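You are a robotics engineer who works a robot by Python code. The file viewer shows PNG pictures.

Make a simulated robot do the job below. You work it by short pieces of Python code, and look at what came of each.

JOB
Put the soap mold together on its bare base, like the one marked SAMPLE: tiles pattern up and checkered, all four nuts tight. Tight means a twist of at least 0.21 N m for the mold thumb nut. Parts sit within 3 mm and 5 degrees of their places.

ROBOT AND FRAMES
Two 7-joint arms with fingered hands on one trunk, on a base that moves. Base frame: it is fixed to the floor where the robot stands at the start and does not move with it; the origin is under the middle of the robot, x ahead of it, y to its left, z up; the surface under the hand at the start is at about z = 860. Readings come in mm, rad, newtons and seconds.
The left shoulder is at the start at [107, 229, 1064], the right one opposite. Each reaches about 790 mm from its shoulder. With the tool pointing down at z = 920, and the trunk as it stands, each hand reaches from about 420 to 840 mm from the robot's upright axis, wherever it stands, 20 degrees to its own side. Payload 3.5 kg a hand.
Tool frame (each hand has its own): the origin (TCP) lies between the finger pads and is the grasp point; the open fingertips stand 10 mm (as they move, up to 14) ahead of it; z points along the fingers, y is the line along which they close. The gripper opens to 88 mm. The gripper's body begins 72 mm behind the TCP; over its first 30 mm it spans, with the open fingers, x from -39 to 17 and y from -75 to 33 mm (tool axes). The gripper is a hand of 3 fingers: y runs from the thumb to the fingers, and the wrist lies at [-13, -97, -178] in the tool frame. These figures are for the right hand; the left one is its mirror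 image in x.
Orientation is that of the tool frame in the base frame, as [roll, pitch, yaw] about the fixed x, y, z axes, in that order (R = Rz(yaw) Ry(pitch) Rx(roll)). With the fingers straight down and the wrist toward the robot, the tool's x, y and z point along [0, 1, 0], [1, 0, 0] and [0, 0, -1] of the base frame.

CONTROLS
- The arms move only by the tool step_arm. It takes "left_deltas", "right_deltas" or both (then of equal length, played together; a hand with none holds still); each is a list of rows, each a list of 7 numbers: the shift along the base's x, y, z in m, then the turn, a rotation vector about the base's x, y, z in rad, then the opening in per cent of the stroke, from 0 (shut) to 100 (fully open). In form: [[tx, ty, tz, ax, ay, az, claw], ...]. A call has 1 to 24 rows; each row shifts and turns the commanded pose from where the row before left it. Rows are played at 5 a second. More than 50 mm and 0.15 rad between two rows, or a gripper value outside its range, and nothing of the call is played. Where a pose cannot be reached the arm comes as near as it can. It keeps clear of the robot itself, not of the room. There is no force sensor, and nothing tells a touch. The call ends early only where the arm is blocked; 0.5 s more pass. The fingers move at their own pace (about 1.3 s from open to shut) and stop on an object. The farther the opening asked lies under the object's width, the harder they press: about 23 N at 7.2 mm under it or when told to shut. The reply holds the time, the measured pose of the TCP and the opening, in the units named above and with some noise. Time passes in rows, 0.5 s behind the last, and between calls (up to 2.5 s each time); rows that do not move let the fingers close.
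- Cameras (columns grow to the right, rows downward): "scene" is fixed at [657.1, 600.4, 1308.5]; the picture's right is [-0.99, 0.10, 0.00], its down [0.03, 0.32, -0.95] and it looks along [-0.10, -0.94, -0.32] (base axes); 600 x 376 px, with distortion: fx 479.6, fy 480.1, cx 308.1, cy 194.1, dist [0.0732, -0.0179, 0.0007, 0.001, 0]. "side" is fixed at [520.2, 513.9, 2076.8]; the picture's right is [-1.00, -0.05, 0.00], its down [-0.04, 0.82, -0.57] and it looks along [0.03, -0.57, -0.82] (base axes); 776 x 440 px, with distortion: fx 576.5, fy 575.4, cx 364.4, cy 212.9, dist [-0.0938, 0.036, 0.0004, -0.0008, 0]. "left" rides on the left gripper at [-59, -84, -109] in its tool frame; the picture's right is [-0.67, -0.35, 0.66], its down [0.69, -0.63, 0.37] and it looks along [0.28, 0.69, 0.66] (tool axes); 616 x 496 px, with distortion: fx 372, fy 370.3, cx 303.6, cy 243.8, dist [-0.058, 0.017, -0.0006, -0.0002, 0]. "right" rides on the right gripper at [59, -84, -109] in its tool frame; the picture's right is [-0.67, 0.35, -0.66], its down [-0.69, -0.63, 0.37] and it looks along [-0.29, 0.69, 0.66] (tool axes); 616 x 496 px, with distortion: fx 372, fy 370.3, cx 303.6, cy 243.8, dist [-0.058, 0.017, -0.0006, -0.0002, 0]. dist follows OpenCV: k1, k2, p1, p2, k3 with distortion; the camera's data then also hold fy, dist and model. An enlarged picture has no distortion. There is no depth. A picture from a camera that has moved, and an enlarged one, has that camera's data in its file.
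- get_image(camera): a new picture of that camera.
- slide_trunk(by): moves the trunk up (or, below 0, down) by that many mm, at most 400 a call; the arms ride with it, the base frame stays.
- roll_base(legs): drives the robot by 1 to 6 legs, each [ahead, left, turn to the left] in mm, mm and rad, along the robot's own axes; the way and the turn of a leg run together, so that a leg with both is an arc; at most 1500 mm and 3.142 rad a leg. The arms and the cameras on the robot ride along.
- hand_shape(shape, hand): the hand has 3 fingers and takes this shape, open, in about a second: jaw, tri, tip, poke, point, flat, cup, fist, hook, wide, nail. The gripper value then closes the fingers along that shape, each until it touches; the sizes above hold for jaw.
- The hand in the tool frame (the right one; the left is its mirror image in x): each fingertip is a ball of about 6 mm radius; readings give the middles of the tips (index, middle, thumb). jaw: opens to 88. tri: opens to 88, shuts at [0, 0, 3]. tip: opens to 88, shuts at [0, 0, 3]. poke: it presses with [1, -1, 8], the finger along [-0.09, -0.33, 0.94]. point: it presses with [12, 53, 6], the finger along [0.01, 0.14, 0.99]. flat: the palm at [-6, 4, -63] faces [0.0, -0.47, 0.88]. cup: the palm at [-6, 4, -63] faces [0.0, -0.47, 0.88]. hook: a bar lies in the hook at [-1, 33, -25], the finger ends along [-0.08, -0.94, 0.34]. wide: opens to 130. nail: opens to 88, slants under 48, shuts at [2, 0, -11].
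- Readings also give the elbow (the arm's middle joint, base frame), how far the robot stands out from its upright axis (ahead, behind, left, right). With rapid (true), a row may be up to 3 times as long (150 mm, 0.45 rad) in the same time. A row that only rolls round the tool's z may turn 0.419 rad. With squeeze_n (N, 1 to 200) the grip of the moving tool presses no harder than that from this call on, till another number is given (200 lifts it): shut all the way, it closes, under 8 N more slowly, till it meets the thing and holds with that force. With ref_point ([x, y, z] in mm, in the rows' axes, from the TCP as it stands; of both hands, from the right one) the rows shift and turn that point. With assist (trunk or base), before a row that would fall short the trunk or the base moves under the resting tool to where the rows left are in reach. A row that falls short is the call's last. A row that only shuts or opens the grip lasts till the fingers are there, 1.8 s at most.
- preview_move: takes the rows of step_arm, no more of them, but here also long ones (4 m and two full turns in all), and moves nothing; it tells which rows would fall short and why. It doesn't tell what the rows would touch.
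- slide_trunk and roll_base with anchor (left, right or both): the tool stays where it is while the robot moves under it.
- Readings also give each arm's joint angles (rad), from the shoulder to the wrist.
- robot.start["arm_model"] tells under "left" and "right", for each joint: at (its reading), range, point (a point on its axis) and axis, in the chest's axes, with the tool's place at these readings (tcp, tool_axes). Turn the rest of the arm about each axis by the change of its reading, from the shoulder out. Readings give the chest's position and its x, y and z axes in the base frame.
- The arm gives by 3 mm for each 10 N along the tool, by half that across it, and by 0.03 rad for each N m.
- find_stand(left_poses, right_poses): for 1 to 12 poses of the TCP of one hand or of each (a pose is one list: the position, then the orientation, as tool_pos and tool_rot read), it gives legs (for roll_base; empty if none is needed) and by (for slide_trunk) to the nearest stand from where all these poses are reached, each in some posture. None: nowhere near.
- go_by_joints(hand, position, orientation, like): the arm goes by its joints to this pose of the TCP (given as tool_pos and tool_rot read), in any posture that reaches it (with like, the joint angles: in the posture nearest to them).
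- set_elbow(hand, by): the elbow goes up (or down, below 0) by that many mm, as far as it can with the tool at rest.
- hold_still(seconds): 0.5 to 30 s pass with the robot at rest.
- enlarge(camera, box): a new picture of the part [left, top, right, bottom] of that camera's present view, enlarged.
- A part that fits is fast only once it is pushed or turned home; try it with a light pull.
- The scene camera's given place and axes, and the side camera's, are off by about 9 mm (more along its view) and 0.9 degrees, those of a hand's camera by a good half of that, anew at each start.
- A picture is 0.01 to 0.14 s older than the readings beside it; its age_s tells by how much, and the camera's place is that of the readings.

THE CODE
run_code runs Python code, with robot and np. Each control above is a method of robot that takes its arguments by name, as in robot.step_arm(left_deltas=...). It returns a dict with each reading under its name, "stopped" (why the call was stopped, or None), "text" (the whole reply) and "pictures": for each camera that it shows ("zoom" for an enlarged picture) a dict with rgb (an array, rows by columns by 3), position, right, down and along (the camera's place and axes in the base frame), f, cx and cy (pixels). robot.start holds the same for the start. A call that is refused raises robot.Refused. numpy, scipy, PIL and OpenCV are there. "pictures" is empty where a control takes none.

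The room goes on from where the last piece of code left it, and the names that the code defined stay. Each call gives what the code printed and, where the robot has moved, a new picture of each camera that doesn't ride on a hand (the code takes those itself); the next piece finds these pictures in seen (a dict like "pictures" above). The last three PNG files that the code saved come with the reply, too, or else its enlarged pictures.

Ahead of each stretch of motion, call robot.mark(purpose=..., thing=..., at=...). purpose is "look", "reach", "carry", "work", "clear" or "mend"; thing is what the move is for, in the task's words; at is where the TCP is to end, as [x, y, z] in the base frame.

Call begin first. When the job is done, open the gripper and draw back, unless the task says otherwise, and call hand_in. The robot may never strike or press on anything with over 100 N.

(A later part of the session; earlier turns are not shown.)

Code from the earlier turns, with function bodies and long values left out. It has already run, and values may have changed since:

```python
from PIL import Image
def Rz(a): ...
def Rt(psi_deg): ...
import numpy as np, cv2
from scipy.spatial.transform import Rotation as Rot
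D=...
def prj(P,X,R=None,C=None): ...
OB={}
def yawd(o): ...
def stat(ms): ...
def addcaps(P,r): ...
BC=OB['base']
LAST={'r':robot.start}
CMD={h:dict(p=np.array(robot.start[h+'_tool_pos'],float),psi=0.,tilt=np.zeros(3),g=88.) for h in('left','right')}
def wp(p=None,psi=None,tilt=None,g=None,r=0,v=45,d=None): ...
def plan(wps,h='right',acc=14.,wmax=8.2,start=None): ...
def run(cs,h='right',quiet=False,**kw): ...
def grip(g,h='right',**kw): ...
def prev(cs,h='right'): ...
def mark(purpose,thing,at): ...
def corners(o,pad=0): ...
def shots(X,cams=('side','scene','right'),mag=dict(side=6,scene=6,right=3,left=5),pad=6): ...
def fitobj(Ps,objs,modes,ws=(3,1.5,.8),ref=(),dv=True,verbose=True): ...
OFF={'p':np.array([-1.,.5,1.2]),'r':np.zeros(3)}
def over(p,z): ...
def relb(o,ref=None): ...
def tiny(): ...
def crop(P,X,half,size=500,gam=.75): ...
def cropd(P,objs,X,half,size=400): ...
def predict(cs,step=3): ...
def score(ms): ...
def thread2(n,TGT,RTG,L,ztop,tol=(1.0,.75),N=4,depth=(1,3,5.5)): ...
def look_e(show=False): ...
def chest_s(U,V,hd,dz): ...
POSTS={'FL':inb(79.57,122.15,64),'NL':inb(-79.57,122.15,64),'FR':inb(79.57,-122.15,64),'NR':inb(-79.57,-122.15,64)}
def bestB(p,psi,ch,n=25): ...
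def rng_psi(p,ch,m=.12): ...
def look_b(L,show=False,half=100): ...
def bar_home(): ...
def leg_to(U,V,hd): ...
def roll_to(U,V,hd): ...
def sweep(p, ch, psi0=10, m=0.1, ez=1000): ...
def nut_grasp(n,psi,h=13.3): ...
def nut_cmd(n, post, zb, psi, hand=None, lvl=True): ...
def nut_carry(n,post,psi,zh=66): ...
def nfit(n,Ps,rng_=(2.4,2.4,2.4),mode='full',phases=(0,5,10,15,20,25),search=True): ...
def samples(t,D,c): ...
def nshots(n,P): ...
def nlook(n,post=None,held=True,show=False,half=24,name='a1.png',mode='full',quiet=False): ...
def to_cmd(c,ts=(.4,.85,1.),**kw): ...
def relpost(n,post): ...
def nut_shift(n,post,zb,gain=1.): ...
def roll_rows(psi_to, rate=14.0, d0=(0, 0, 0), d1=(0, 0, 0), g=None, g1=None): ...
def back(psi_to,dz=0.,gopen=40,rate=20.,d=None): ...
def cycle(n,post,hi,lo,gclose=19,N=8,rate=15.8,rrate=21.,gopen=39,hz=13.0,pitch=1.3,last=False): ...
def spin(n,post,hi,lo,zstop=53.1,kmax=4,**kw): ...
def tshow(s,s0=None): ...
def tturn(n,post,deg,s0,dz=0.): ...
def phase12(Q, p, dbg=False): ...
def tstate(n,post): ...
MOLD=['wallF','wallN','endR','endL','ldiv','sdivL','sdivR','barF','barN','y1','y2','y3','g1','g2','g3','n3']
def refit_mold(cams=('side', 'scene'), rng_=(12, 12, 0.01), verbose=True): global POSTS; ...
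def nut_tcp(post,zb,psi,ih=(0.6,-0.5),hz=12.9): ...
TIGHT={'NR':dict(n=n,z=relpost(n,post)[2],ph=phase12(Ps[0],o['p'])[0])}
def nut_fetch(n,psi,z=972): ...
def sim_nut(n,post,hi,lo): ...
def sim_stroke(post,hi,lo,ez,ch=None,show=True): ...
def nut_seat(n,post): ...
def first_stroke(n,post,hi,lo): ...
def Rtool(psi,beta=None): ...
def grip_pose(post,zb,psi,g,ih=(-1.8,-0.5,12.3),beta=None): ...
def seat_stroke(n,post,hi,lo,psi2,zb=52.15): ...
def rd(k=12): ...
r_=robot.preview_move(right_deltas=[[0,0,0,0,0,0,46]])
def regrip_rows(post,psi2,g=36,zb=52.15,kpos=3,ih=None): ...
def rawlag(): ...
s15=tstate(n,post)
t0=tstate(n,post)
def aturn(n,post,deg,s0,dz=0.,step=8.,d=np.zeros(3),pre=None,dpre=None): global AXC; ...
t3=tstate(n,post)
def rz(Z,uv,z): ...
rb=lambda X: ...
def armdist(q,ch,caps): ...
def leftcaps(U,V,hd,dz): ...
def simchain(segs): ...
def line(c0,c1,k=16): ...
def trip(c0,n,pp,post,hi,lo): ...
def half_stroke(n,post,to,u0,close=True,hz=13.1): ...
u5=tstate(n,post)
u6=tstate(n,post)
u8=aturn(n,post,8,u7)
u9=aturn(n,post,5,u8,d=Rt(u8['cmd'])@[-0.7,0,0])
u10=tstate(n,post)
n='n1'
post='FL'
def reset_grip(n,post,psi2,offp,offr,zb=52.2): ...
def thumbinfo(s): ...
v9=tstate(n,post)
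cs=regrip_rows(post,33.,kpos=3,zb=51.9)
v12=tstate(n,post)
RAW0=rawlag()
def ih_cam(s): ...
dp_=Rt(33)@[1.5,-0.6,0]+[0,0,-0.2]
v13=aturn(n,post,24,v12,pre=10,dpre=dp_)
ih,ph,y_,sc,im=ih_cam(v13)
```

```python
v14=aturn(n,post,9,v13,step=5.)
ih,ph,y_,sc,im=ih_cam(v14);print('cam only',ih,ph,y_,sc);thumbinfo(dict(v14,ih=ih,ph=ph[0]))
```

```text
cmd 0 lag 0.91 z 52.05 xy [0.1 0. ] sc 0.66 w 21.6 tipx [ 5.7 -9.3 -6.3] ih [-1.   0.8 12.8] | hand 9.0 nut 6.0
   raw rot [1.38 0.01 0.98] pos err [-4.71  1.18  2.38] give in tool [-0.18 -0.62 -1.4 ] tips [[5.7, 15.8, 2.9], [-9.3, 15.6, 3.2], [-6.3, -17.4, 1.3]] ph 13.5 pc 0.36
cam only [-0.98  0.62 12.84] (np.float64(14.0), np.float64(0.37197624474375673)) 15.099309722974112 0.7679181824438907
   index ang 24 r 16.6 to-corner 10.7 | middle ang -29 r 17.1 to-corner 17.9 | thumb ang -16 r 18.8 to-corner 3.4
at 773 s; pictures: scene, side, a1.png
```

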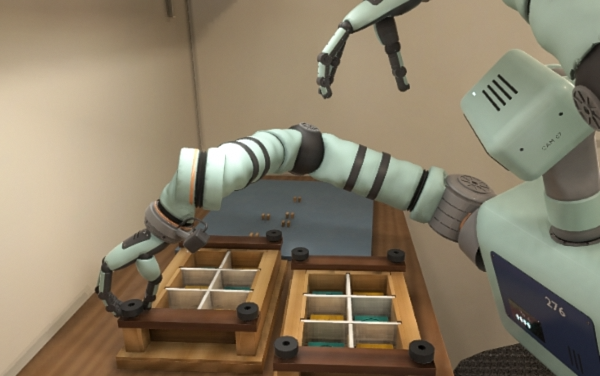

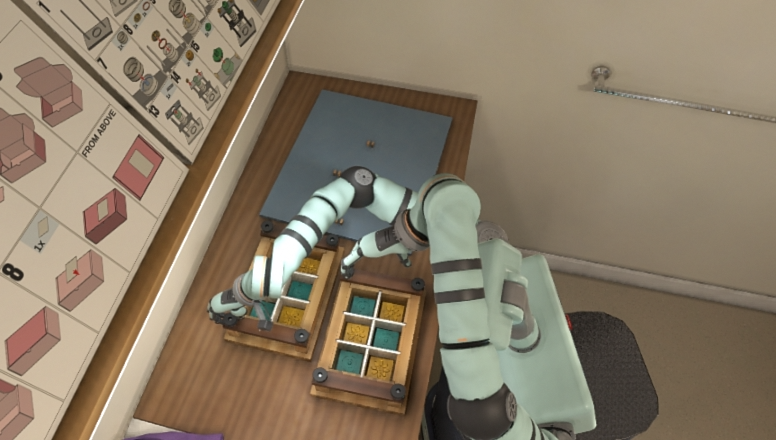

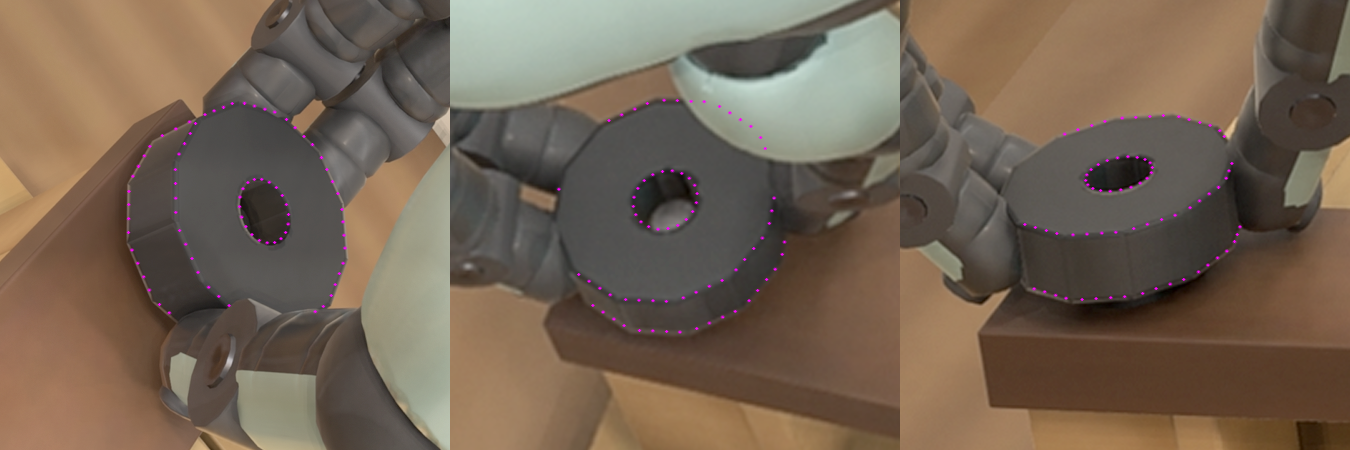

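```python
v15=aturn(n,post,5,v14,d=Rt(v14['cmd'])@[-0.3,0,0])
ih,ph,y_,sc,im=ih_cam(v15);print('cam only',ih,ph,y_,sc);thumbinfo(dict(v15,ih=ih,ph=ph[0]))
```

```text
cmd -5 lag 0.65 z 51.95 xy [ 0.  -0.1] sc 0.59 w 21.3 tipx [  5.9 -10.   11.2] ih [-4.1  0.2 12.7] | hand 5.0 nut 0.5
   raw rot [ 1.61 -0.02  0.71] pos err [-1.59  6.12  2.98] give in tool [ 4.96  2.07 -2.  ] tips [[5.9, 15.2, 2.3], [-10.0, 16.6, 3.2], [11.2, -10.2, 0.5]] ph 13.0 pc 0.38
cam only [-3.98  0.43 12.76] (np.float64(13.0), np.float64(0.3206007385704157)) 19.209100263240543 0.6035125995985564
   index ang 34 r 17.8 to-corner 16.5 | middle ang -20 r 17.3 to-corner 22.3 | thumb ang 55 r 18.5 to-corner 17.7
at 774 s; pictures: scene, side, a1.png
```

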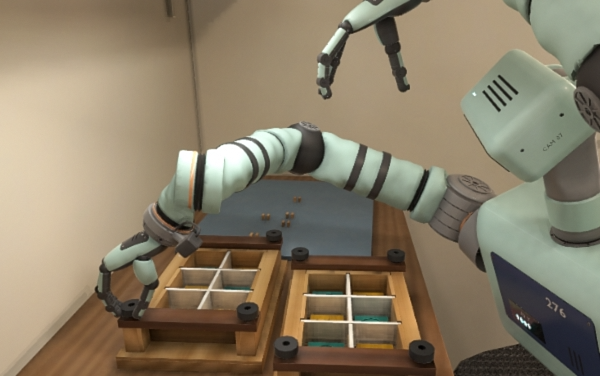

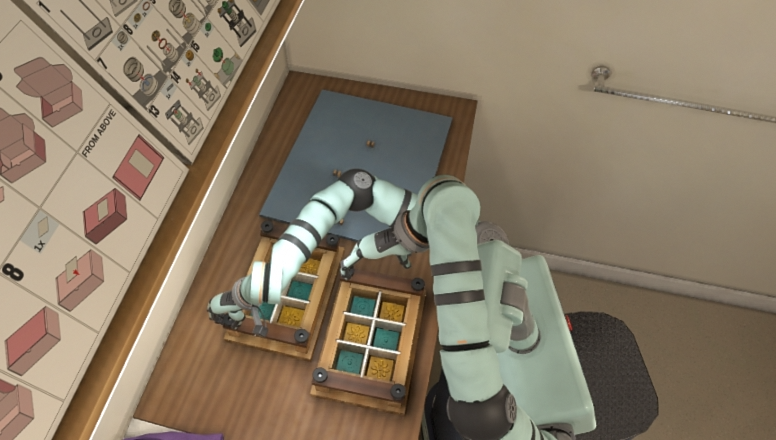

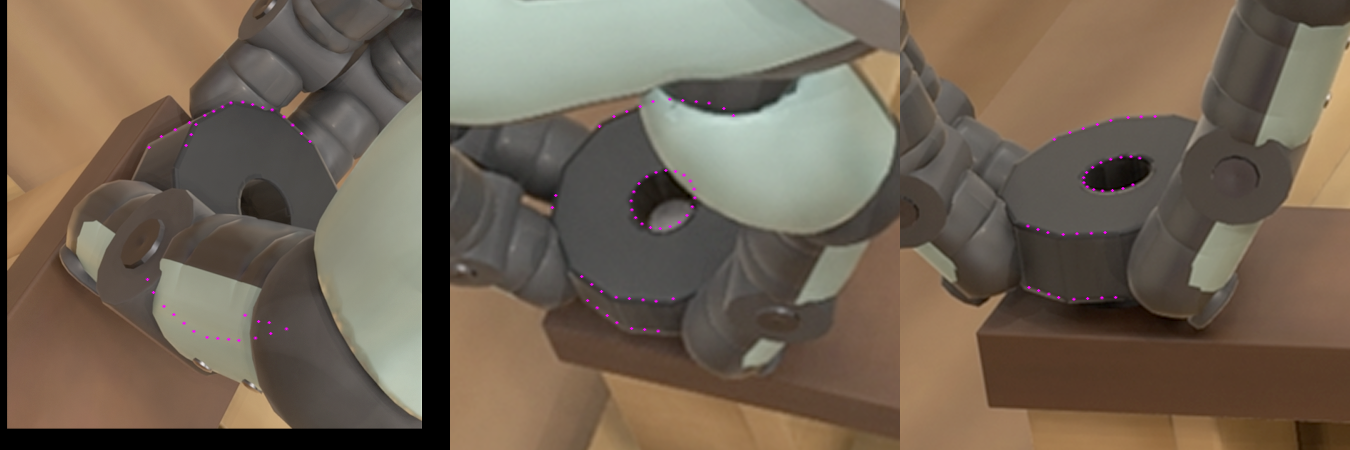

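```python
mark('clear','thumb nut',POSTS[post]+[0,0,1])
r=grip(44);Pb=refit_mold();v16=tstate(n,post);tshow(v16,v15);Lb=rawlag();print(Lb,OFF,v16['ph'],v16['pc'])
print('v14 lag raw %.2f cam %.2f ; unloaded raw %.2f cam %.2f'%(v14['raw'][0][2],v14['psi']-v14['cmd'],Lb[0][2],v16['psi']-v16['cmd']))
ih,ph,y_,sc,im=ih_cam(v16);print('cam only',ih,ph,y_,sc)
Image.fromarray(np.hstack([cropd(Q,[OB[n]],OB[n]['p']+[0,0,7],30,450) for Q in v16['Ps']])).save('a1.png')
```

```text
t775.8 p [837.5  19.3 944.5] err [-3.79  1.82  1.58] rot [1.56 0.1  0.37] w 43.6 q [ 2.17  0.98 -1.48  1.45  1.76 -1.63  1.73] elb [ 606. -117. 1101.] 
base [737.36 -86.85 880.  ] -10.25 moved [-0.86 -0.43  0.  ] 0.12 sc 0.74
cmd -5 lag 0.24 z 51.96 xy [ 0.  -0.1] sc 0.62 w 43.6 tipx [  5.3 -10.1  -0.1] ih [-1.3 -0.4 13.2] | hand 0.0 nut -1.0
(array([1.56, 0.1 , 0.37]), array([-3.79,  1.82,  1.58])) {'p': array([-3.81,  2.88,  2.22]), 'r': array([1.52, 0.04, 0.3 ])} 14.0 0.5822912034280667
v14 lag raw 0.98 cam 0.91 ; unloaded raw 0.37 cam 0.24
cam only [-1.23 -0.67 13.17] (np.float64(14.5), np.float64(0.598112332110176)) 13.184484480849093 0.763201843587248
at 780 s; pictures: scene, side, a1.png
```

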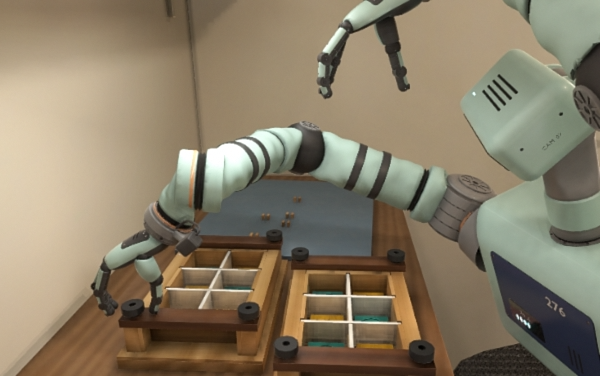

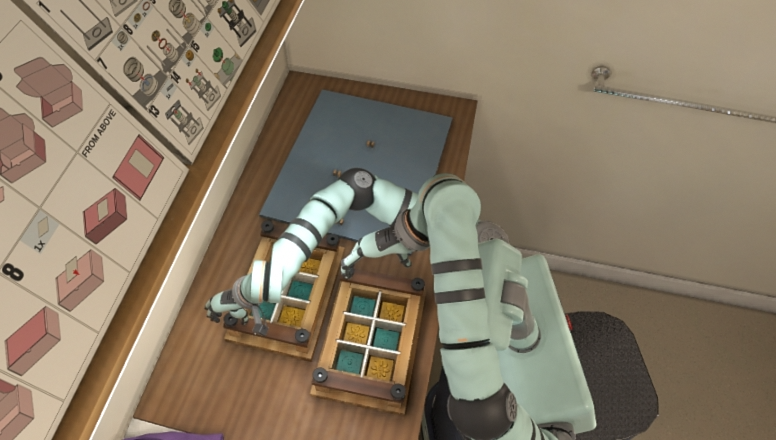

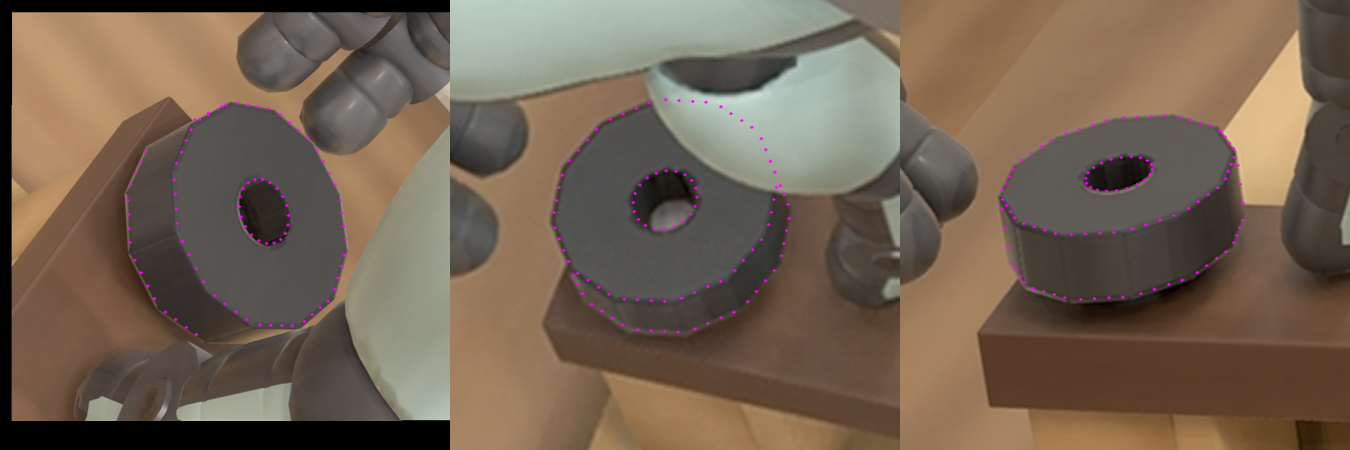

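```python
TIGHT['FL']=dict(z=51.95,phase=(v16['ph']-yawd(BC))%30,tq=.35)
end=np.array([650.,-400.,1040.])
mark('clear','soap mold',end)
cs=plan([wp(over(CMD['right']['p'],985),g=46,r=20),wp(end,-20.,np.zeros(3),g=100)]);predict(cs);assert prev(cs)
for x in cs[:5]: print(x['p'],round(x['psi'],1),round(x['g']))
simchain([('clear',cs)])
r=run(cs)
```

```text
pred end [ 2.38  2.18 -1.41  1.85  2.16 -2.    1.3 ] elb [ 398. -384. 1061.] minz 1061 minV -384 margin 0.39 j2 err 0.0
14 every row is in reach
[841.29  17.48 954.57] -4.9 45
[839.75  14.11 978.99] -5.1 46
[824.84 -18.42 989.73] -6.2 51
[806.58 -58.28 994.98] -7.7 56
[ 788.32  -98.14 1000.23] -9.1 61
clear      [ 2.38  2.18 -1.41  1.85  2.16 -2.    1.3 ] elb [ 398. -384. 1061.] minz 1061 minV -384 mg 0.39 j2 err 0.0 d 103
t783.7 p [ 646.  -398.9 1041. ] err [-4.   1.1  1. ] rot [ 1.5  -0.58  0.42] w 82.9 q [ 2.33  2.19 -1.37  1.84  2.17 -1.97  1.28] elb [ 393. -386. 1056.]
at 784 s; pictures: scene, side
```

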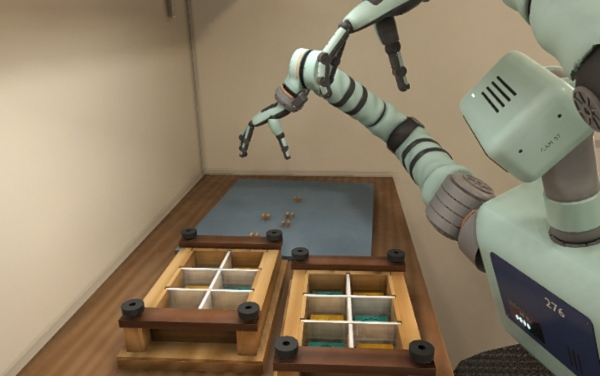

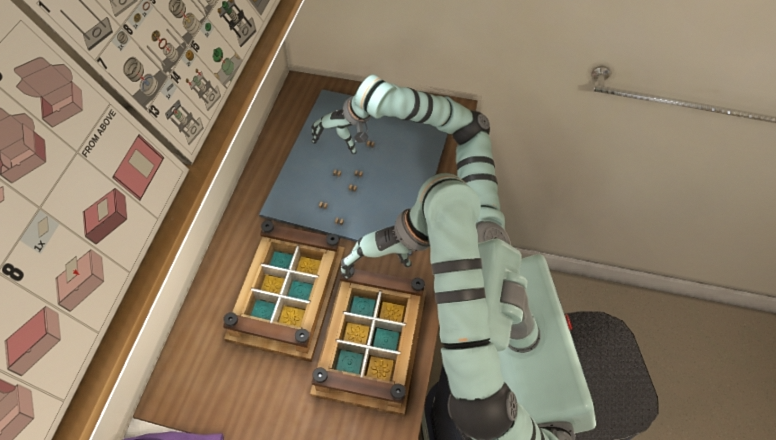

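```python
Pb=refit_mold()
Ps=shots(corners(BC,10),('side','scene'))
for Q in Ps: addcaps(Q,LAST['r'])
import copy
for nm in MOLD:
    o=OB[nm];p0,R0=o['p'].copy(),o['R'].copy();b0=relb(o)
    try:
        if nm[0]=='n':
            Pn=shots(corners(o,10),('side','scene'))
            for Q in Pn: addcaps(Q,LAST['r'])
            ms=nfit(nm,Pn,search=False)
        else: ms=fitobj(Ps,[o],['full'],ws=(1.5,1,.6),verbose=False)
        p,y,t=relb(o);print('%-6s'%nm,p,'%7.2f'%y,t,'sc %.2f'%score(ms),'change',p-b0[0])
    except Exception as e: print(nm,'fail',e)
    o['p'],o['R']=p0,R0
tr=OB['tray'];p0,R0=tr['p'].copy(),tr['R'].copy();Pt=shots(corners(tr,10),('side','scene'))
for Q in Pt: addcaps(Q,LAST['r'])
ms=fitobj(Pt,[tr],['xyy'],ws=(3,1.5,.8),verbose=False);print('tray moved',tr['p']-p0,np.degrees(Rot.from_matrix(tr['R']@R0.T).as_rotvec()[2]),score(ms))
Image.fromarray(robot.enlarge(camera='side',box=[205,210,445,420])['pictures']['zoom']['rgb']).save('a1.png')
Image.fromarray(robot.enlarge(camera='scene',box=[105,215,300,376])['pictures']['zoom']['rgb']).save('a2.png')
Image.fromarray(robot.get_image(camera='left')['pictures']['left']['rgb']).save('a3.png')
```

```text
base [737.36 -86.85 880.  ] -10.25 moved [-0. -0.  0.] 0.00 sc 0.75
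wallF  [80.3  -0.51  0.31]    0.08 [ 0.07 -0.32] sc 0.71 change [0.29 0.05 0.05]
wallN  [-79.87  -0.5    0.26] -179.92 [ 0.08 -0.1 ] sc 0.85 change [-0.02 -1.2   0.11]
endR   [  0.1  103.47   0.57]   89.92 [0.3  0.07] sc 0.90 change [ 0.37 -1.05  0.39]
endL   [   0.42 -105.9    -0.19]  -89.66 [-0.5   0.03] sc 0.80 change [ 0.52 -0.41 -0.31]
ldiv   [ 0.54 -0.39  0.43]   -0.04 [ 0.06 -0.36] sc 0.92 change [ 0.87 -1.03  0.22]
sdivL  [  0.53 -33.18   0.47]   90.05 [-0.26 -0.02] sc 0.85 change [ 1.3  -0.37  0.09]
sdivR  [-1.33 32.65  0.47]   89.77 [-0.19  0.  ] sc 0.86 change [-0.53  0.41  0.12]
barF   [  0.44 121.07  40.2 ]   89.98 [-0.3   0.01] sc 0.88 change [ 0.66 -0.09 -0.1 ]
barN   [   0.66 -121.35   40.29]   89.97 [-0.41  0.04] sc 0.83 change [ 0.39  1.45 -0.24]
y1     [32.97  0.5  -4.47]    0.32 [0.19 0.21] sc 0.84 change [ 0.31  0.33 -0.04]
y2     [-32.68 -65.8   -4.35]   90.03 [0.41 0.18] sc 0.80 change [0.59 0.77 0.17]
y3     [-32.13  65.32  -7.56]    0.03 [0.12 0.69] sc 0.78 change [ 1.47 -0.72 -2.92]
g1     [34.39 65.14 -8.22]  -90.15 [0.57 0.56] sc 0.73 change [ 1.46 -1.42 -3.61]
g2     [-32.91   0.05  -4.54]    0.04 [0.63 0.19] sc 0.72 change [0.41 0.44 0.05]
g3     [ 33.38 -65.25  -4.17]    0.11 [0.86 0.16] sc 0.70 change [0.01 0.69 0.3 ]
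n3     [ -79.48 -122.48   52.24]  129.20 [-0.04 -0.56] sc 0.60 change [ 0.15 -0.09  0.  ]
n4     [-79.45 121.54  52.01] -142.15 [-0.04 -0.24] sc 0.70 change [ 0.02 -0.1  -0.12]
n2     [  79.8  -122.47   52.01]   33.38 [ 0.37 -0.97] sc 0.64 change [ 0.16 -0.22 -0.14]
n1     [ 79.84 121.83  52.07]  -95.22 [ 0.21 -0.81] sc 0.69 change [ 0.23 -0.24  0.11]
tray moved [0.2  0.38 0.  ] 0.01615372740906385 0.6927721910118544
at 784 s; pictures: a1.png, a2.png, a3.png
```

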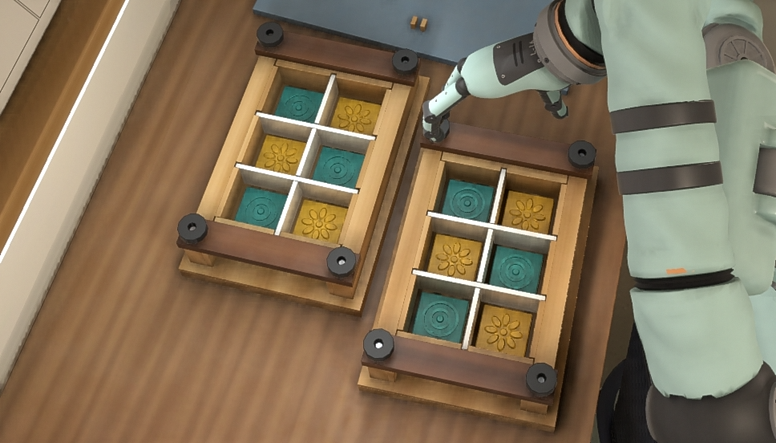

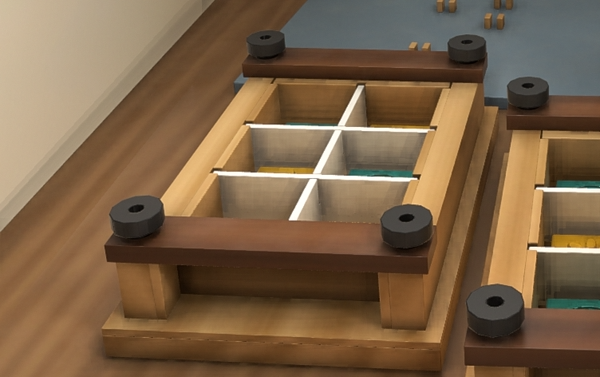

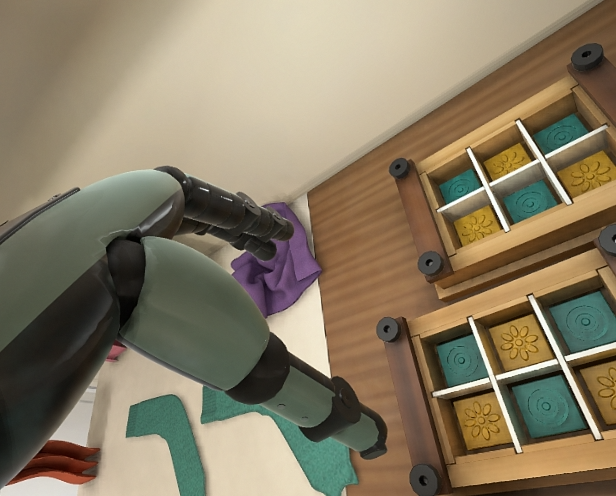

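```python
rows=[]
for nm,st_ in(('n3',t3),('n2',u10),('n4',s15)):
    o=OB[nm];Pn=shots(corners(o,12),('side','scene'))
    pold={'n3':np.array([645.6,-196.3,932.2]),'n2':np.array([795.,-220.,932.15]),'n4':np.array([681.3,45.1,932.1])}[nm]
    rows.append(np.hstack([crop(st_['Ps'][1],pold+[0,0,9],19,330,gam=.6)[0],crop(Pn[0],o['p']+[0,0,9],19,330,gam=.6)[0],crop(st_['Ps'][2],pold+[0,0,9],19,330,gam=.6)[0],crop(Pn[1],o['p']+[0,0,9],19,330,gam=.6)[0]]))
Image.fromarray(np.vstack(rows)).save('a1.png')
```

```text
at 784 s; pictures: a1.png
```

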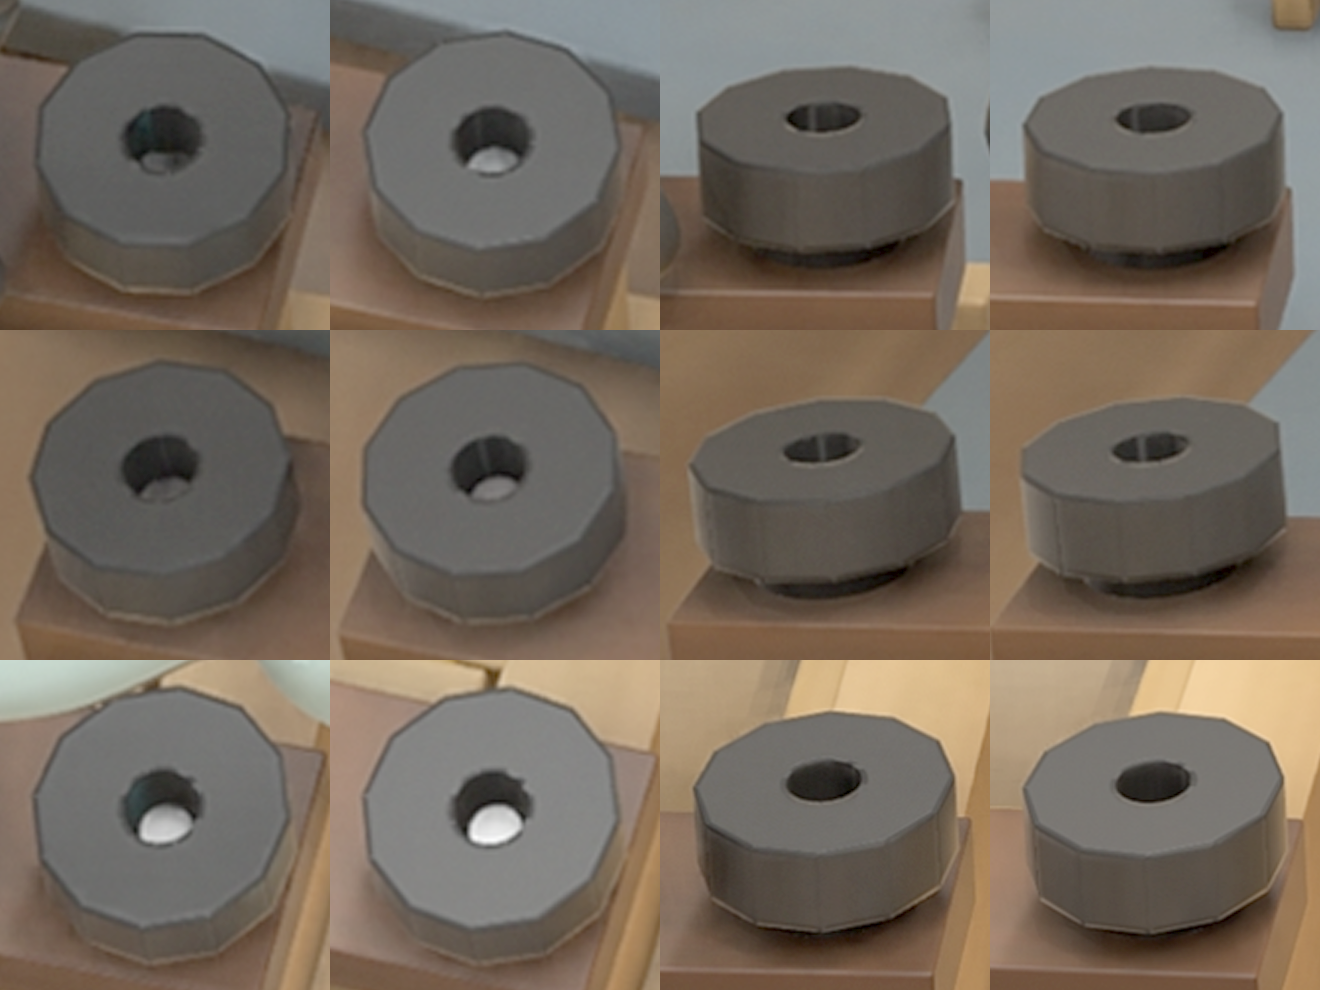

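```python
import os,glob
fs=glob.glob('*.png');print(os.getcwd(),len(fs),sorted(fs)[-12:])
r_=robot.enlarge(camera='scene',box=[170,215,270,278]);print(r_['text'],r_['taken'],[k for k in r_['pictures']['zoom'] if k!='rgb'])
zs=sorted([f for f in fs if f.endswith('_zoom.png')],key=lambda f:int(f.split('_')[0]))
print(len(zs),zs[:3],zs[-3:])
if zs: print(Image.open(zs[-1]).info)
tiny()
```

```text
/workdir/runs/start0 5 ['a1.png', 'a2.png', 'a3.png', 'v1.png', 'v2.png']
Traceback (most recent call last):
  File "code325", line 3, in <module>
    r_=robot.enlarge(camera='scene',box=[170,215,270,278]);print(r_['text'],r_['taken'],[k for k in r_['pictures']['zoom'] if k!='rgb'])
                                                                            ~~^^^^^^^^^
KeyError: 'taken'
at 784 s; pictures: 5928_zoom.png
```

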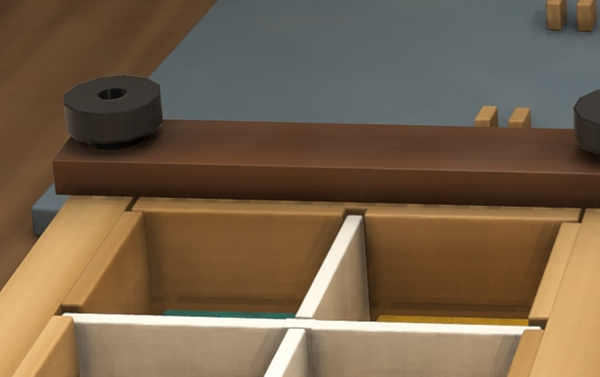

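```python
cands={}
for k,v in list(globals().items()):
    if isinstance(v,dict) and 'Ps' in v and isinstance(v['Ps'],list): cands[k]=v['Ps']
print({k:[Q['rgb'].shape[:2] for Q in v] for k,v in list(cands.items())[:6]})
for k,L_ in cands.items():
    for i,Q in enumerate(L_):
        for nm in('n3','n2'):
            uv,z=prj(Q,(OB[nm]['p']+[0,0,12])[None]);u=uv[0];h,w=Q['rgb'].shape[:2]
            if z[0]>0 and -10<u[0]<w+10 and -10<u[1]<h+10: print(k,i,nm,u.round(),(w,h),end=' ; ')
print();print(D['nR'],D['nh'])
tiny()
```

```text
{'t0': [(736, 673), (446, 781), (376, 599)], 's': [(769, 719), (449, 786), (374, 596)], 's2': [(783, 740), (449, 786), (404, 596)], 'sb': [(769, 719), (449, 786), (374, 596)], 's0': [(761, 709), (449, 786), (374, 596)], 's1': [(718, 749), (449, 786), (389, 597)]}
t0 0 n3 [290. 329.] (673, 736) ; t0 1 n3 [413. 221.] (781, 446) ; t0 1 n2 [ 20. 143.] (781, 446) ; t0 2 n3 [330. 176.] (599, 376) ; t1 0 n3 [304. 310.] (713, 660) ; t1 1 n3 [413. 224.] (781, 446) ; t1 1 n2 [ 20. 146.] (781, 446) ; t1 2 n3 [330. 176.] (599, 376) ; t2 0 n3 [351. 375.] (767, 785) ; t2 1 n3 [410. 224.] (781, 446) ; t2 1 n2 [ 17. 146.] (781, 446) ; t2 2 n3 [325. 176.] (599, 376) ; t3 0 n3 [345. 381.] (761, 789) ; t3 1 n3 [407. 220.] (775, 442) ; t3 1 n2 [ 14. 141.] (775, 442) ; t3 2 n3 [325. 173.] (601, 377) ; u0 0 n2 [315. 357.] (739, 777) ; u0 1 n2 [415. 215.] (780, 445) ; u0 2 n2 [328. 169.] (593, 372) ; u1 0 n2 [330. 491.] (671, 722) ; u1 1 n2 [415. 215.] (780, 445) ; u1 2 n2 [332. 168.] (600, 377) ; u2 0 n2 [370. 464.] (743, 708) ; u2 1 n2 [418. 213.] (785, 448) ; u2 2 n2 [332. 168.] (600, 377) ; u3 0 n2 [439. 522.] (769, 785) ; u3 1 n2 [418. 213.] (785, 448) ; u3 2 n2 [332. 168.] (600, 377) ; u4 0 n2 [426. 510.] (692, 735) ; u4 1 n2 [418. 213.] (785, 448) ; u4 2 n2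 [332. 168.] (600, 377) ; u5 0 n2 [363. 307.] (661, 611) ; u5 1 n3 [789. 294.] (786, 448) ; u5 1 n2 [397. 216.] (786, 448) ; u5 2 n2 [305. 169.] (593, 373) ; u6 0 n2 [361. 334.] (716, 653) ; u6 1 n3 [789. 292.] (786, 448) ; u6 1 n2 [397. 213.] (786, 448) ; u6 2 n2 [302. 168.] (600, 377) ; u7 0 n2 [413. 406.] (769, 772) ; u7 1 n3 [789. 292.] (786, 448) ; u7 1 n2 [397. 213.] (786, 448) ; u7 2 n2 [299. 169.] (593, 373) ; u8 0 n2 [436. 423.] (779, 796) ; u8 1 n3 [789. 292.] (786, 448) ; u8 1 n2 [397. 213.] (786, 448) ; u8 2 n2 [302. 168.] (600, 377) ; u9 0 n2 [422. 423.] (754, 784) ; u9 1 n3 [789. 294.] (786, 448) ; u9 1 n2 [397. 216.] (786, 448) ; u9 2 n2 [299. 169.] (593, 373) ; u10 0 n2 [432. 418.] (765, 793) ; u10 1 n3 [789. 294.] (786, 448) ; u10 1 n2 [397. 216.] (786, 448) ; u10 2 n2 [299. 169.] (593, 373) ; 
14.85 14.87
at 784 s; pictures: none, as the robot has not moved
```

```python
PN={nm:shots(corners(OB[nm],12),('side','scene')) for nm in('n3','n2','n4','n1')}
def cr(Q,p,sz=260): 
    im=crop(Q,p+[0,0,11],18,sz,gam=.6)[0].astype(np.float32);return np.clip((im-90)*1.8+90,0,255).astype(np.uint8)
pNR=np.array([638.2,-192.6,932.2]);pFR=np.array([795.,-220.,932.15])
r1=[cr(t0['Ps'][1],np.array([645.6,-196.3,932.2])),cr(t3['Ps'][1],np.array([645.6,-196.3,932.2])),cr(u5['Ps'][1],pNR),cr(u10['Ps'][1],pNR),cr(PN['n3'][0],OB['n3']['p'])]
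r2=[cr(x['Ps'][1],pFR) for x in(u6,u8,u9,u10)]+[cr(PN['n2'][0],OB['n2']['p'])]
r3=[cr(x['Ps'][2],pFR) for x in(u6,u8,u9,u10)]+[cr(PN['n2'][1],OB['n2']['p'])]
r4=[cr(x['Ps'][2],OB['n1']['p']) for x in(v12,v14,v15,v16)]+[cr(PN['n1'][1],OB['n1']['p'])]
Image.fromarray(np.vstack([np.hstack(x) for x in(r1,r2,r3,r4)])).save('a1.png')
```

```text
at 784 s; pictures: a1.png
```

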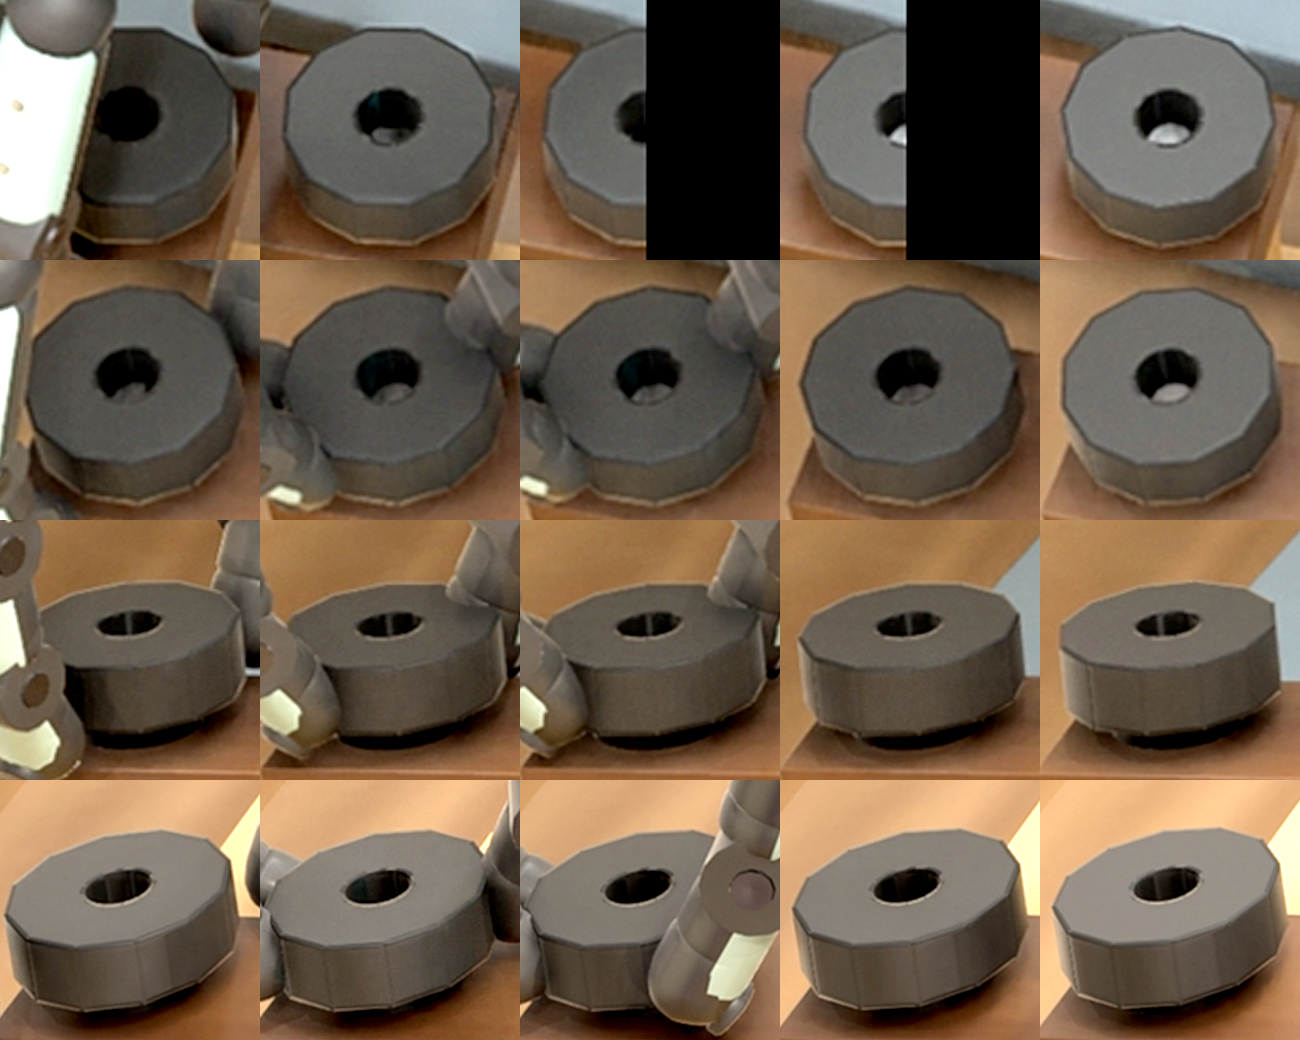

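```python
def ph_fixed(nm,Qs,p=None):
    global n
    n0=n;n=nm;out=[]
    for Q in Qs:
        if 'caps' not in Q: addcaps(Q,LAST['r'])
        a,b=phase12(Q,OB[nm]['p'] if p is None else p);out.append((float(a),round(float(b),2)))
    n=n0;return out
print('base yaw now %.2f'%yawd(BC))
for nm in PN: print(nm,ph_fixed(nm,PN[nm]))
print('old n3 (yaw -8.36)',ph_fixed('n3',t3['Ps'][1:],np.array([645.6,-196.3,932.2])))
print('old n2 (yaw -10.03)',ph_fixed('n2',u10['Ps'][1:],np.array([794.9,-220.,932.15])))
print('old n4 (yaw -8.35)',ph_fixed('n4',s15['Ps'][1:],np.array([681.3,45.1,932.1])))
def polar(Q,p):
    th=np.radians(np.arange(0,360,.5));rr=np.linspace(3.,15.5,110);X=p+[0,0,D['nh']]+np.stack([np.cos(th),np.sin(th),0*th],1)[None]*rr[:,None,None]
    uv=prj(Q,X.reshape(-1,3))[0].reshape(len(rr),len(th),2).astype(np.float32);g=cv2.remap(Q['rgb'].astype(np.float32).mean(2),uv[...,0],uv[...,1],cv2.INTER_CUBIC)
    g=cv2.GaussianBlur(g,(0,0),1.5);m=np.median(g[35:85]);return np.clip((g/m-1)*600+128,0,255).astype(np.uint8)
ims=[polar(u10['Ps'][0],np.array([794.9,-220.,932.15])),polar(u10['Ps'][1],np.array([794.9,-220.,932.15])),polar(PN['n2'][0],OB['n2']['p']),polar(t3['Ps'][0],np.array([645.6,-196.3,932.2])),polar(t3['Ps'][1],np.array([645.6,-196.3,932.2])),polar(PN['n3'][0],OB['n3']['p'])]
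Image.fromarray(np.vstack(ims)).resize((1080,990)).save('a1.png')
```

```text
base yaw now -10.25
n3 [(29.0, 0.11), (2.5, 0.03)]
n2 [(22.0, 0.1), (21.0, 0.09)]
n4 [(28.0, 0.16), (26.5, 0.14)]
n1 [(15.0, 0.16), (14.0, 0.16)]
old n3 (yaw -8.36) [(16.5, 0.14), (16.0, 0.13)]
old n2 (yaw -10.03) [(8.5, 0.1), (6.5, 0.05)]
old n4 (yaw -8.35) [(28.0, 0.16), (26.5, 0.14)]
at 784 s; pictures: a1.png
```

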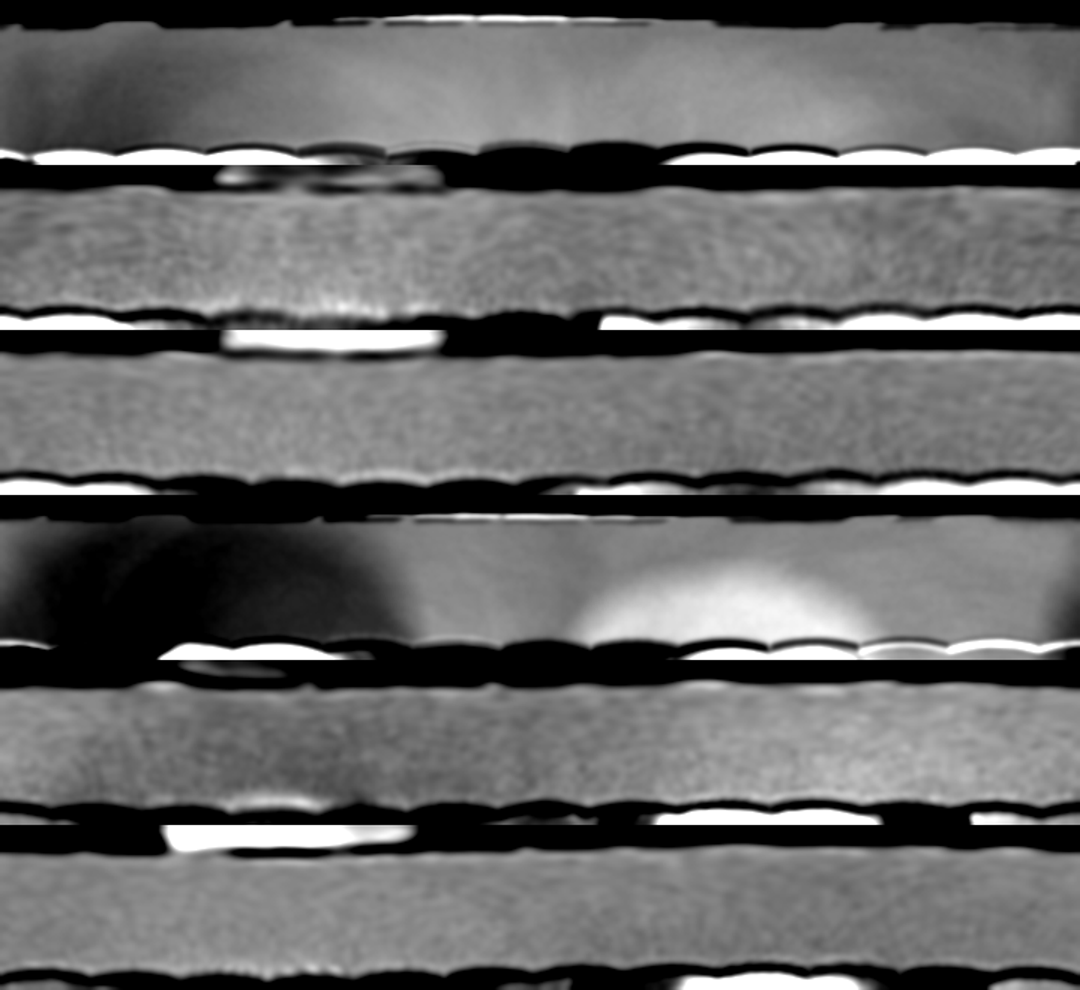

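```python
for nm,pst,ph in(('n3','NR',29.5),('n2','FR',21.7)):
    OB[nm]['R']=Rz(np.radians(ph))
n='n3';post='NR';o=OB[n];NBIAS=np.array([0.05,-0.3,0]);IH=(-0.2,-0.5,12.2)
OFF['p']=np.array([-3.8,1.4,0.9]);OFF['r']=np.array([0.9,0.4,0.3])
c=grip_pose(post,52.2,42.,38,ih=IH);print(c)
cs=plan([wp(over(c['p'],969),c['psi'],c['tilt'],g=44,r=14),wp(c['p'],g=38,v=12)]);predict(cs);assert prev(cs)
c2=grip_pose('FR',52.2,34.,38,ih=IH)
simchain([('to NR',cs),('twist',line(c,dict(c,psi=-5),5)),('to FR',line(dict(c,psi=-5,p=over(c['p'],969)),dict(c2,p=over(c2['p'],969)),8)),('twist',line(c2,dict(c2,psi=-12),5))])
for x in cs: print(x['p'],round(x['psi'],1),round(x['g']))
tiny()
```

```text
{'p': array([ 641.28, -194.17,  943.52]), 'psi': 42.03838514128888, 'tilt': array([ 0.01, -0.04, -0.  ]), 'g': 38}
pred end [ 2.42  2.1  -1.72  2.22  2.23 -1.26  0.41] elb [ 422. -376. 1062.] minz 1053 minV -386 margin 0.29 j4 err 0.0
12 every row is in reach
to NR      [ 2.42  2.1  -1.72  2.22  2.23 -1.26  0.41] elb [ 422. -376. 1062.] minz 1053 minV -386 mg 0.29 j4 err 0.0 d 253
twist      [ 2.36  1.99 -1.57  2.41  1.93 -1.67  1.71] elb [ 448. -361. 1080.] minz 1062 minV -376 mg 0.10 j4 err 0.0 d 200
to FR      [ 2.23  1.7  -1.63  1.57  2.28 -1.22  0.23] elb [ 515. -310. 1096.] minz 1084 minV -357 mg 0.23 j4 err 0.0 d 206
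twist      [ 2.32  1.65 -1.75  1.81  1.77 -1.44  1.48] elb [ 522. -300. 1105.] minz 1092 minV -315 mg 0.65 j1 err 0.0 d 240
[ 649.73 -393.6  1037.79] -18.1 98
[ 649.15 -379.97 1033.09] -14.0 95
[ 648.27 -359.13 1025.9 ] -7.7 89
[ 647.21 -334.04 1017.25] -0.1 82
[ 646.14 -308.92 1008.58] 7.5 75
[ 645.08 -283.8   999.92] 15.0 68
[ 644.01 -258.67  991.25] 22.6 62
[ 642.95 -233.55  982.58] 30.2 55
[ 642.   -211.02  974.81] 37.0 49
[ 641.36 -195.96  965.54] 41.5 44
[ 641.28 -194.17  951.71] 42.0 40
[ 641.28 -194.17  943.52] 42.0 38
at 784 s; pictures: scene, side
```

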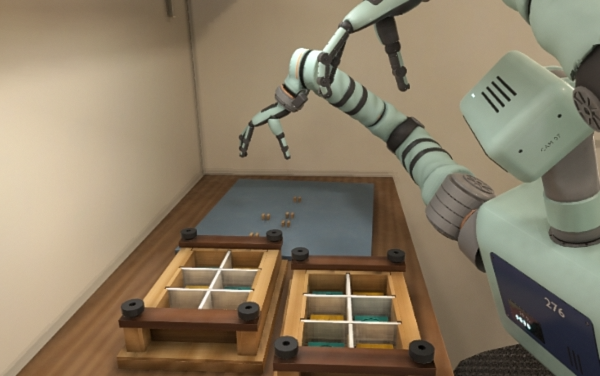

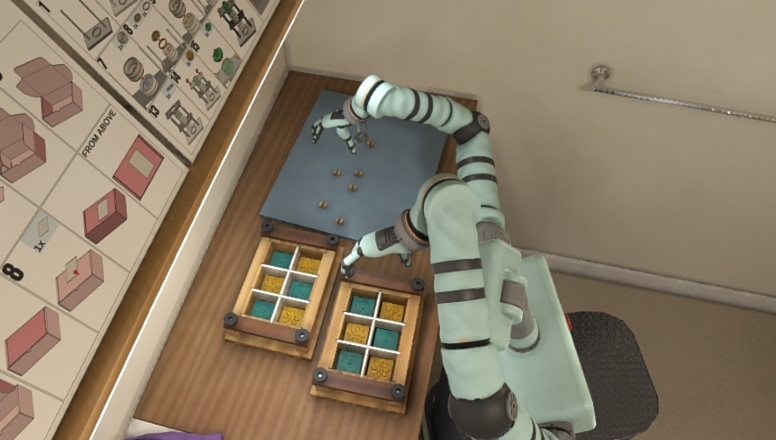

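```python
PH=[]
def phases(names=('n3','n2','n4','n1')):
    out={}
    for nm in names:
        Qs=shots(corners(OB[nm],12),('side','scene'))
        for Q in Qs: addcaps(Q,LAST['r'])
        out[nm]=ph_fixed(nm,Qs)
    PH.append((LAST['r']['t'],yawd(BC),out));print('   phases',out)
OFF['r']=np.array([0.6,0.7,0.3])
c=grip_pose(post,52.2,72.,38,ih=IH)
cs=plan([wp(over(c['p'],969),c['psi'],c['tilt'],g=44,r=14),wp(c['p'],g=38,v=12)]);predict(cs);assert prev(cs)
simchain([('to NR',cs),('twist',line(c,dict(c,psi=25),5))])
mark('mend','thumb nut',c['p']+OFF['p'])
r=run(cs);w0=tstate(n,post);tshow(w0);print(w0['ph'],w0['pc'],OFF);RAW0=rawlag();print(RAW0)
ih,ph,y_,sc,im=ih_cam(w0);print('cam only',ih,ph,y_,sc)
phases(('n2','n4','n1'))
Image.fromarray(np.hstack([cropd(Q,[OB[n]],OB[n]['p']+[0,0,7],30,450) for Q in w0['Ps']])).save('a1.png')
```

```text
pred end [ 2.47  2.01 -1.84  2.01  2.66 -1.37 -0.28] elb [ 444. -366. 1070.] minz 1049 minV -387 margin 0.16 j5 err 0.0
15 every row is in reach
to NR      [ 2.47  2.01 -1.84  2.01  2.66 -1.37 -0.28] elb [ 444. -366. 1070.] minz 1049 minV -387 mg 0.16 j5 err 0.0 d 250
twist      [ 2.41  2.1  -1.68  2.3   2.06 -1.32  0.86] elb [ 422. -376. 1063.] minz 1060 minV -377 mg 0.21 j4 err 0.0 d 249
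t787.1 p [ 637.7 -192.8  945.9] err [-3.35  1.34  2.38] rot [0.57 1.37 0.49] w 34.4 q [ 2.46  2.   -1.85  1.99  2.69 -1.38 -0.29] elb [ 445. -364. 1076.] 
cmd 72 lag 0.41 z 52.48 xy [-0.2  0.1] sc 0.68 w 34.4 tipx [ 4.  -9.  -0.3] ih [ 0.3 -0.9 13.5]
28.0 0.5111835236307933 {'p': array([-3.35,  1.65,  2.49]), 'r': array([0.49, 1.43, 0.46])}
(array([0.57, 1.37, 0.49]), array([-3.35,  1.34,  2.38]))
cam only [ 0.08 -1.13 13.49] (np.float64(28.5), np.float64(0.5263178890303943)) 25.479320385955333 0.7810486795711028
   phases {'n2': [(22.0, 0.1), (21.5, 0.08)], 'n4': [(28.0, 0.17), (26.5, 0.14)], 'n1': [(15.0, 0.16), (14.0, 0.16)]}
at 787 s; pictures: scene, side, a1.png
```

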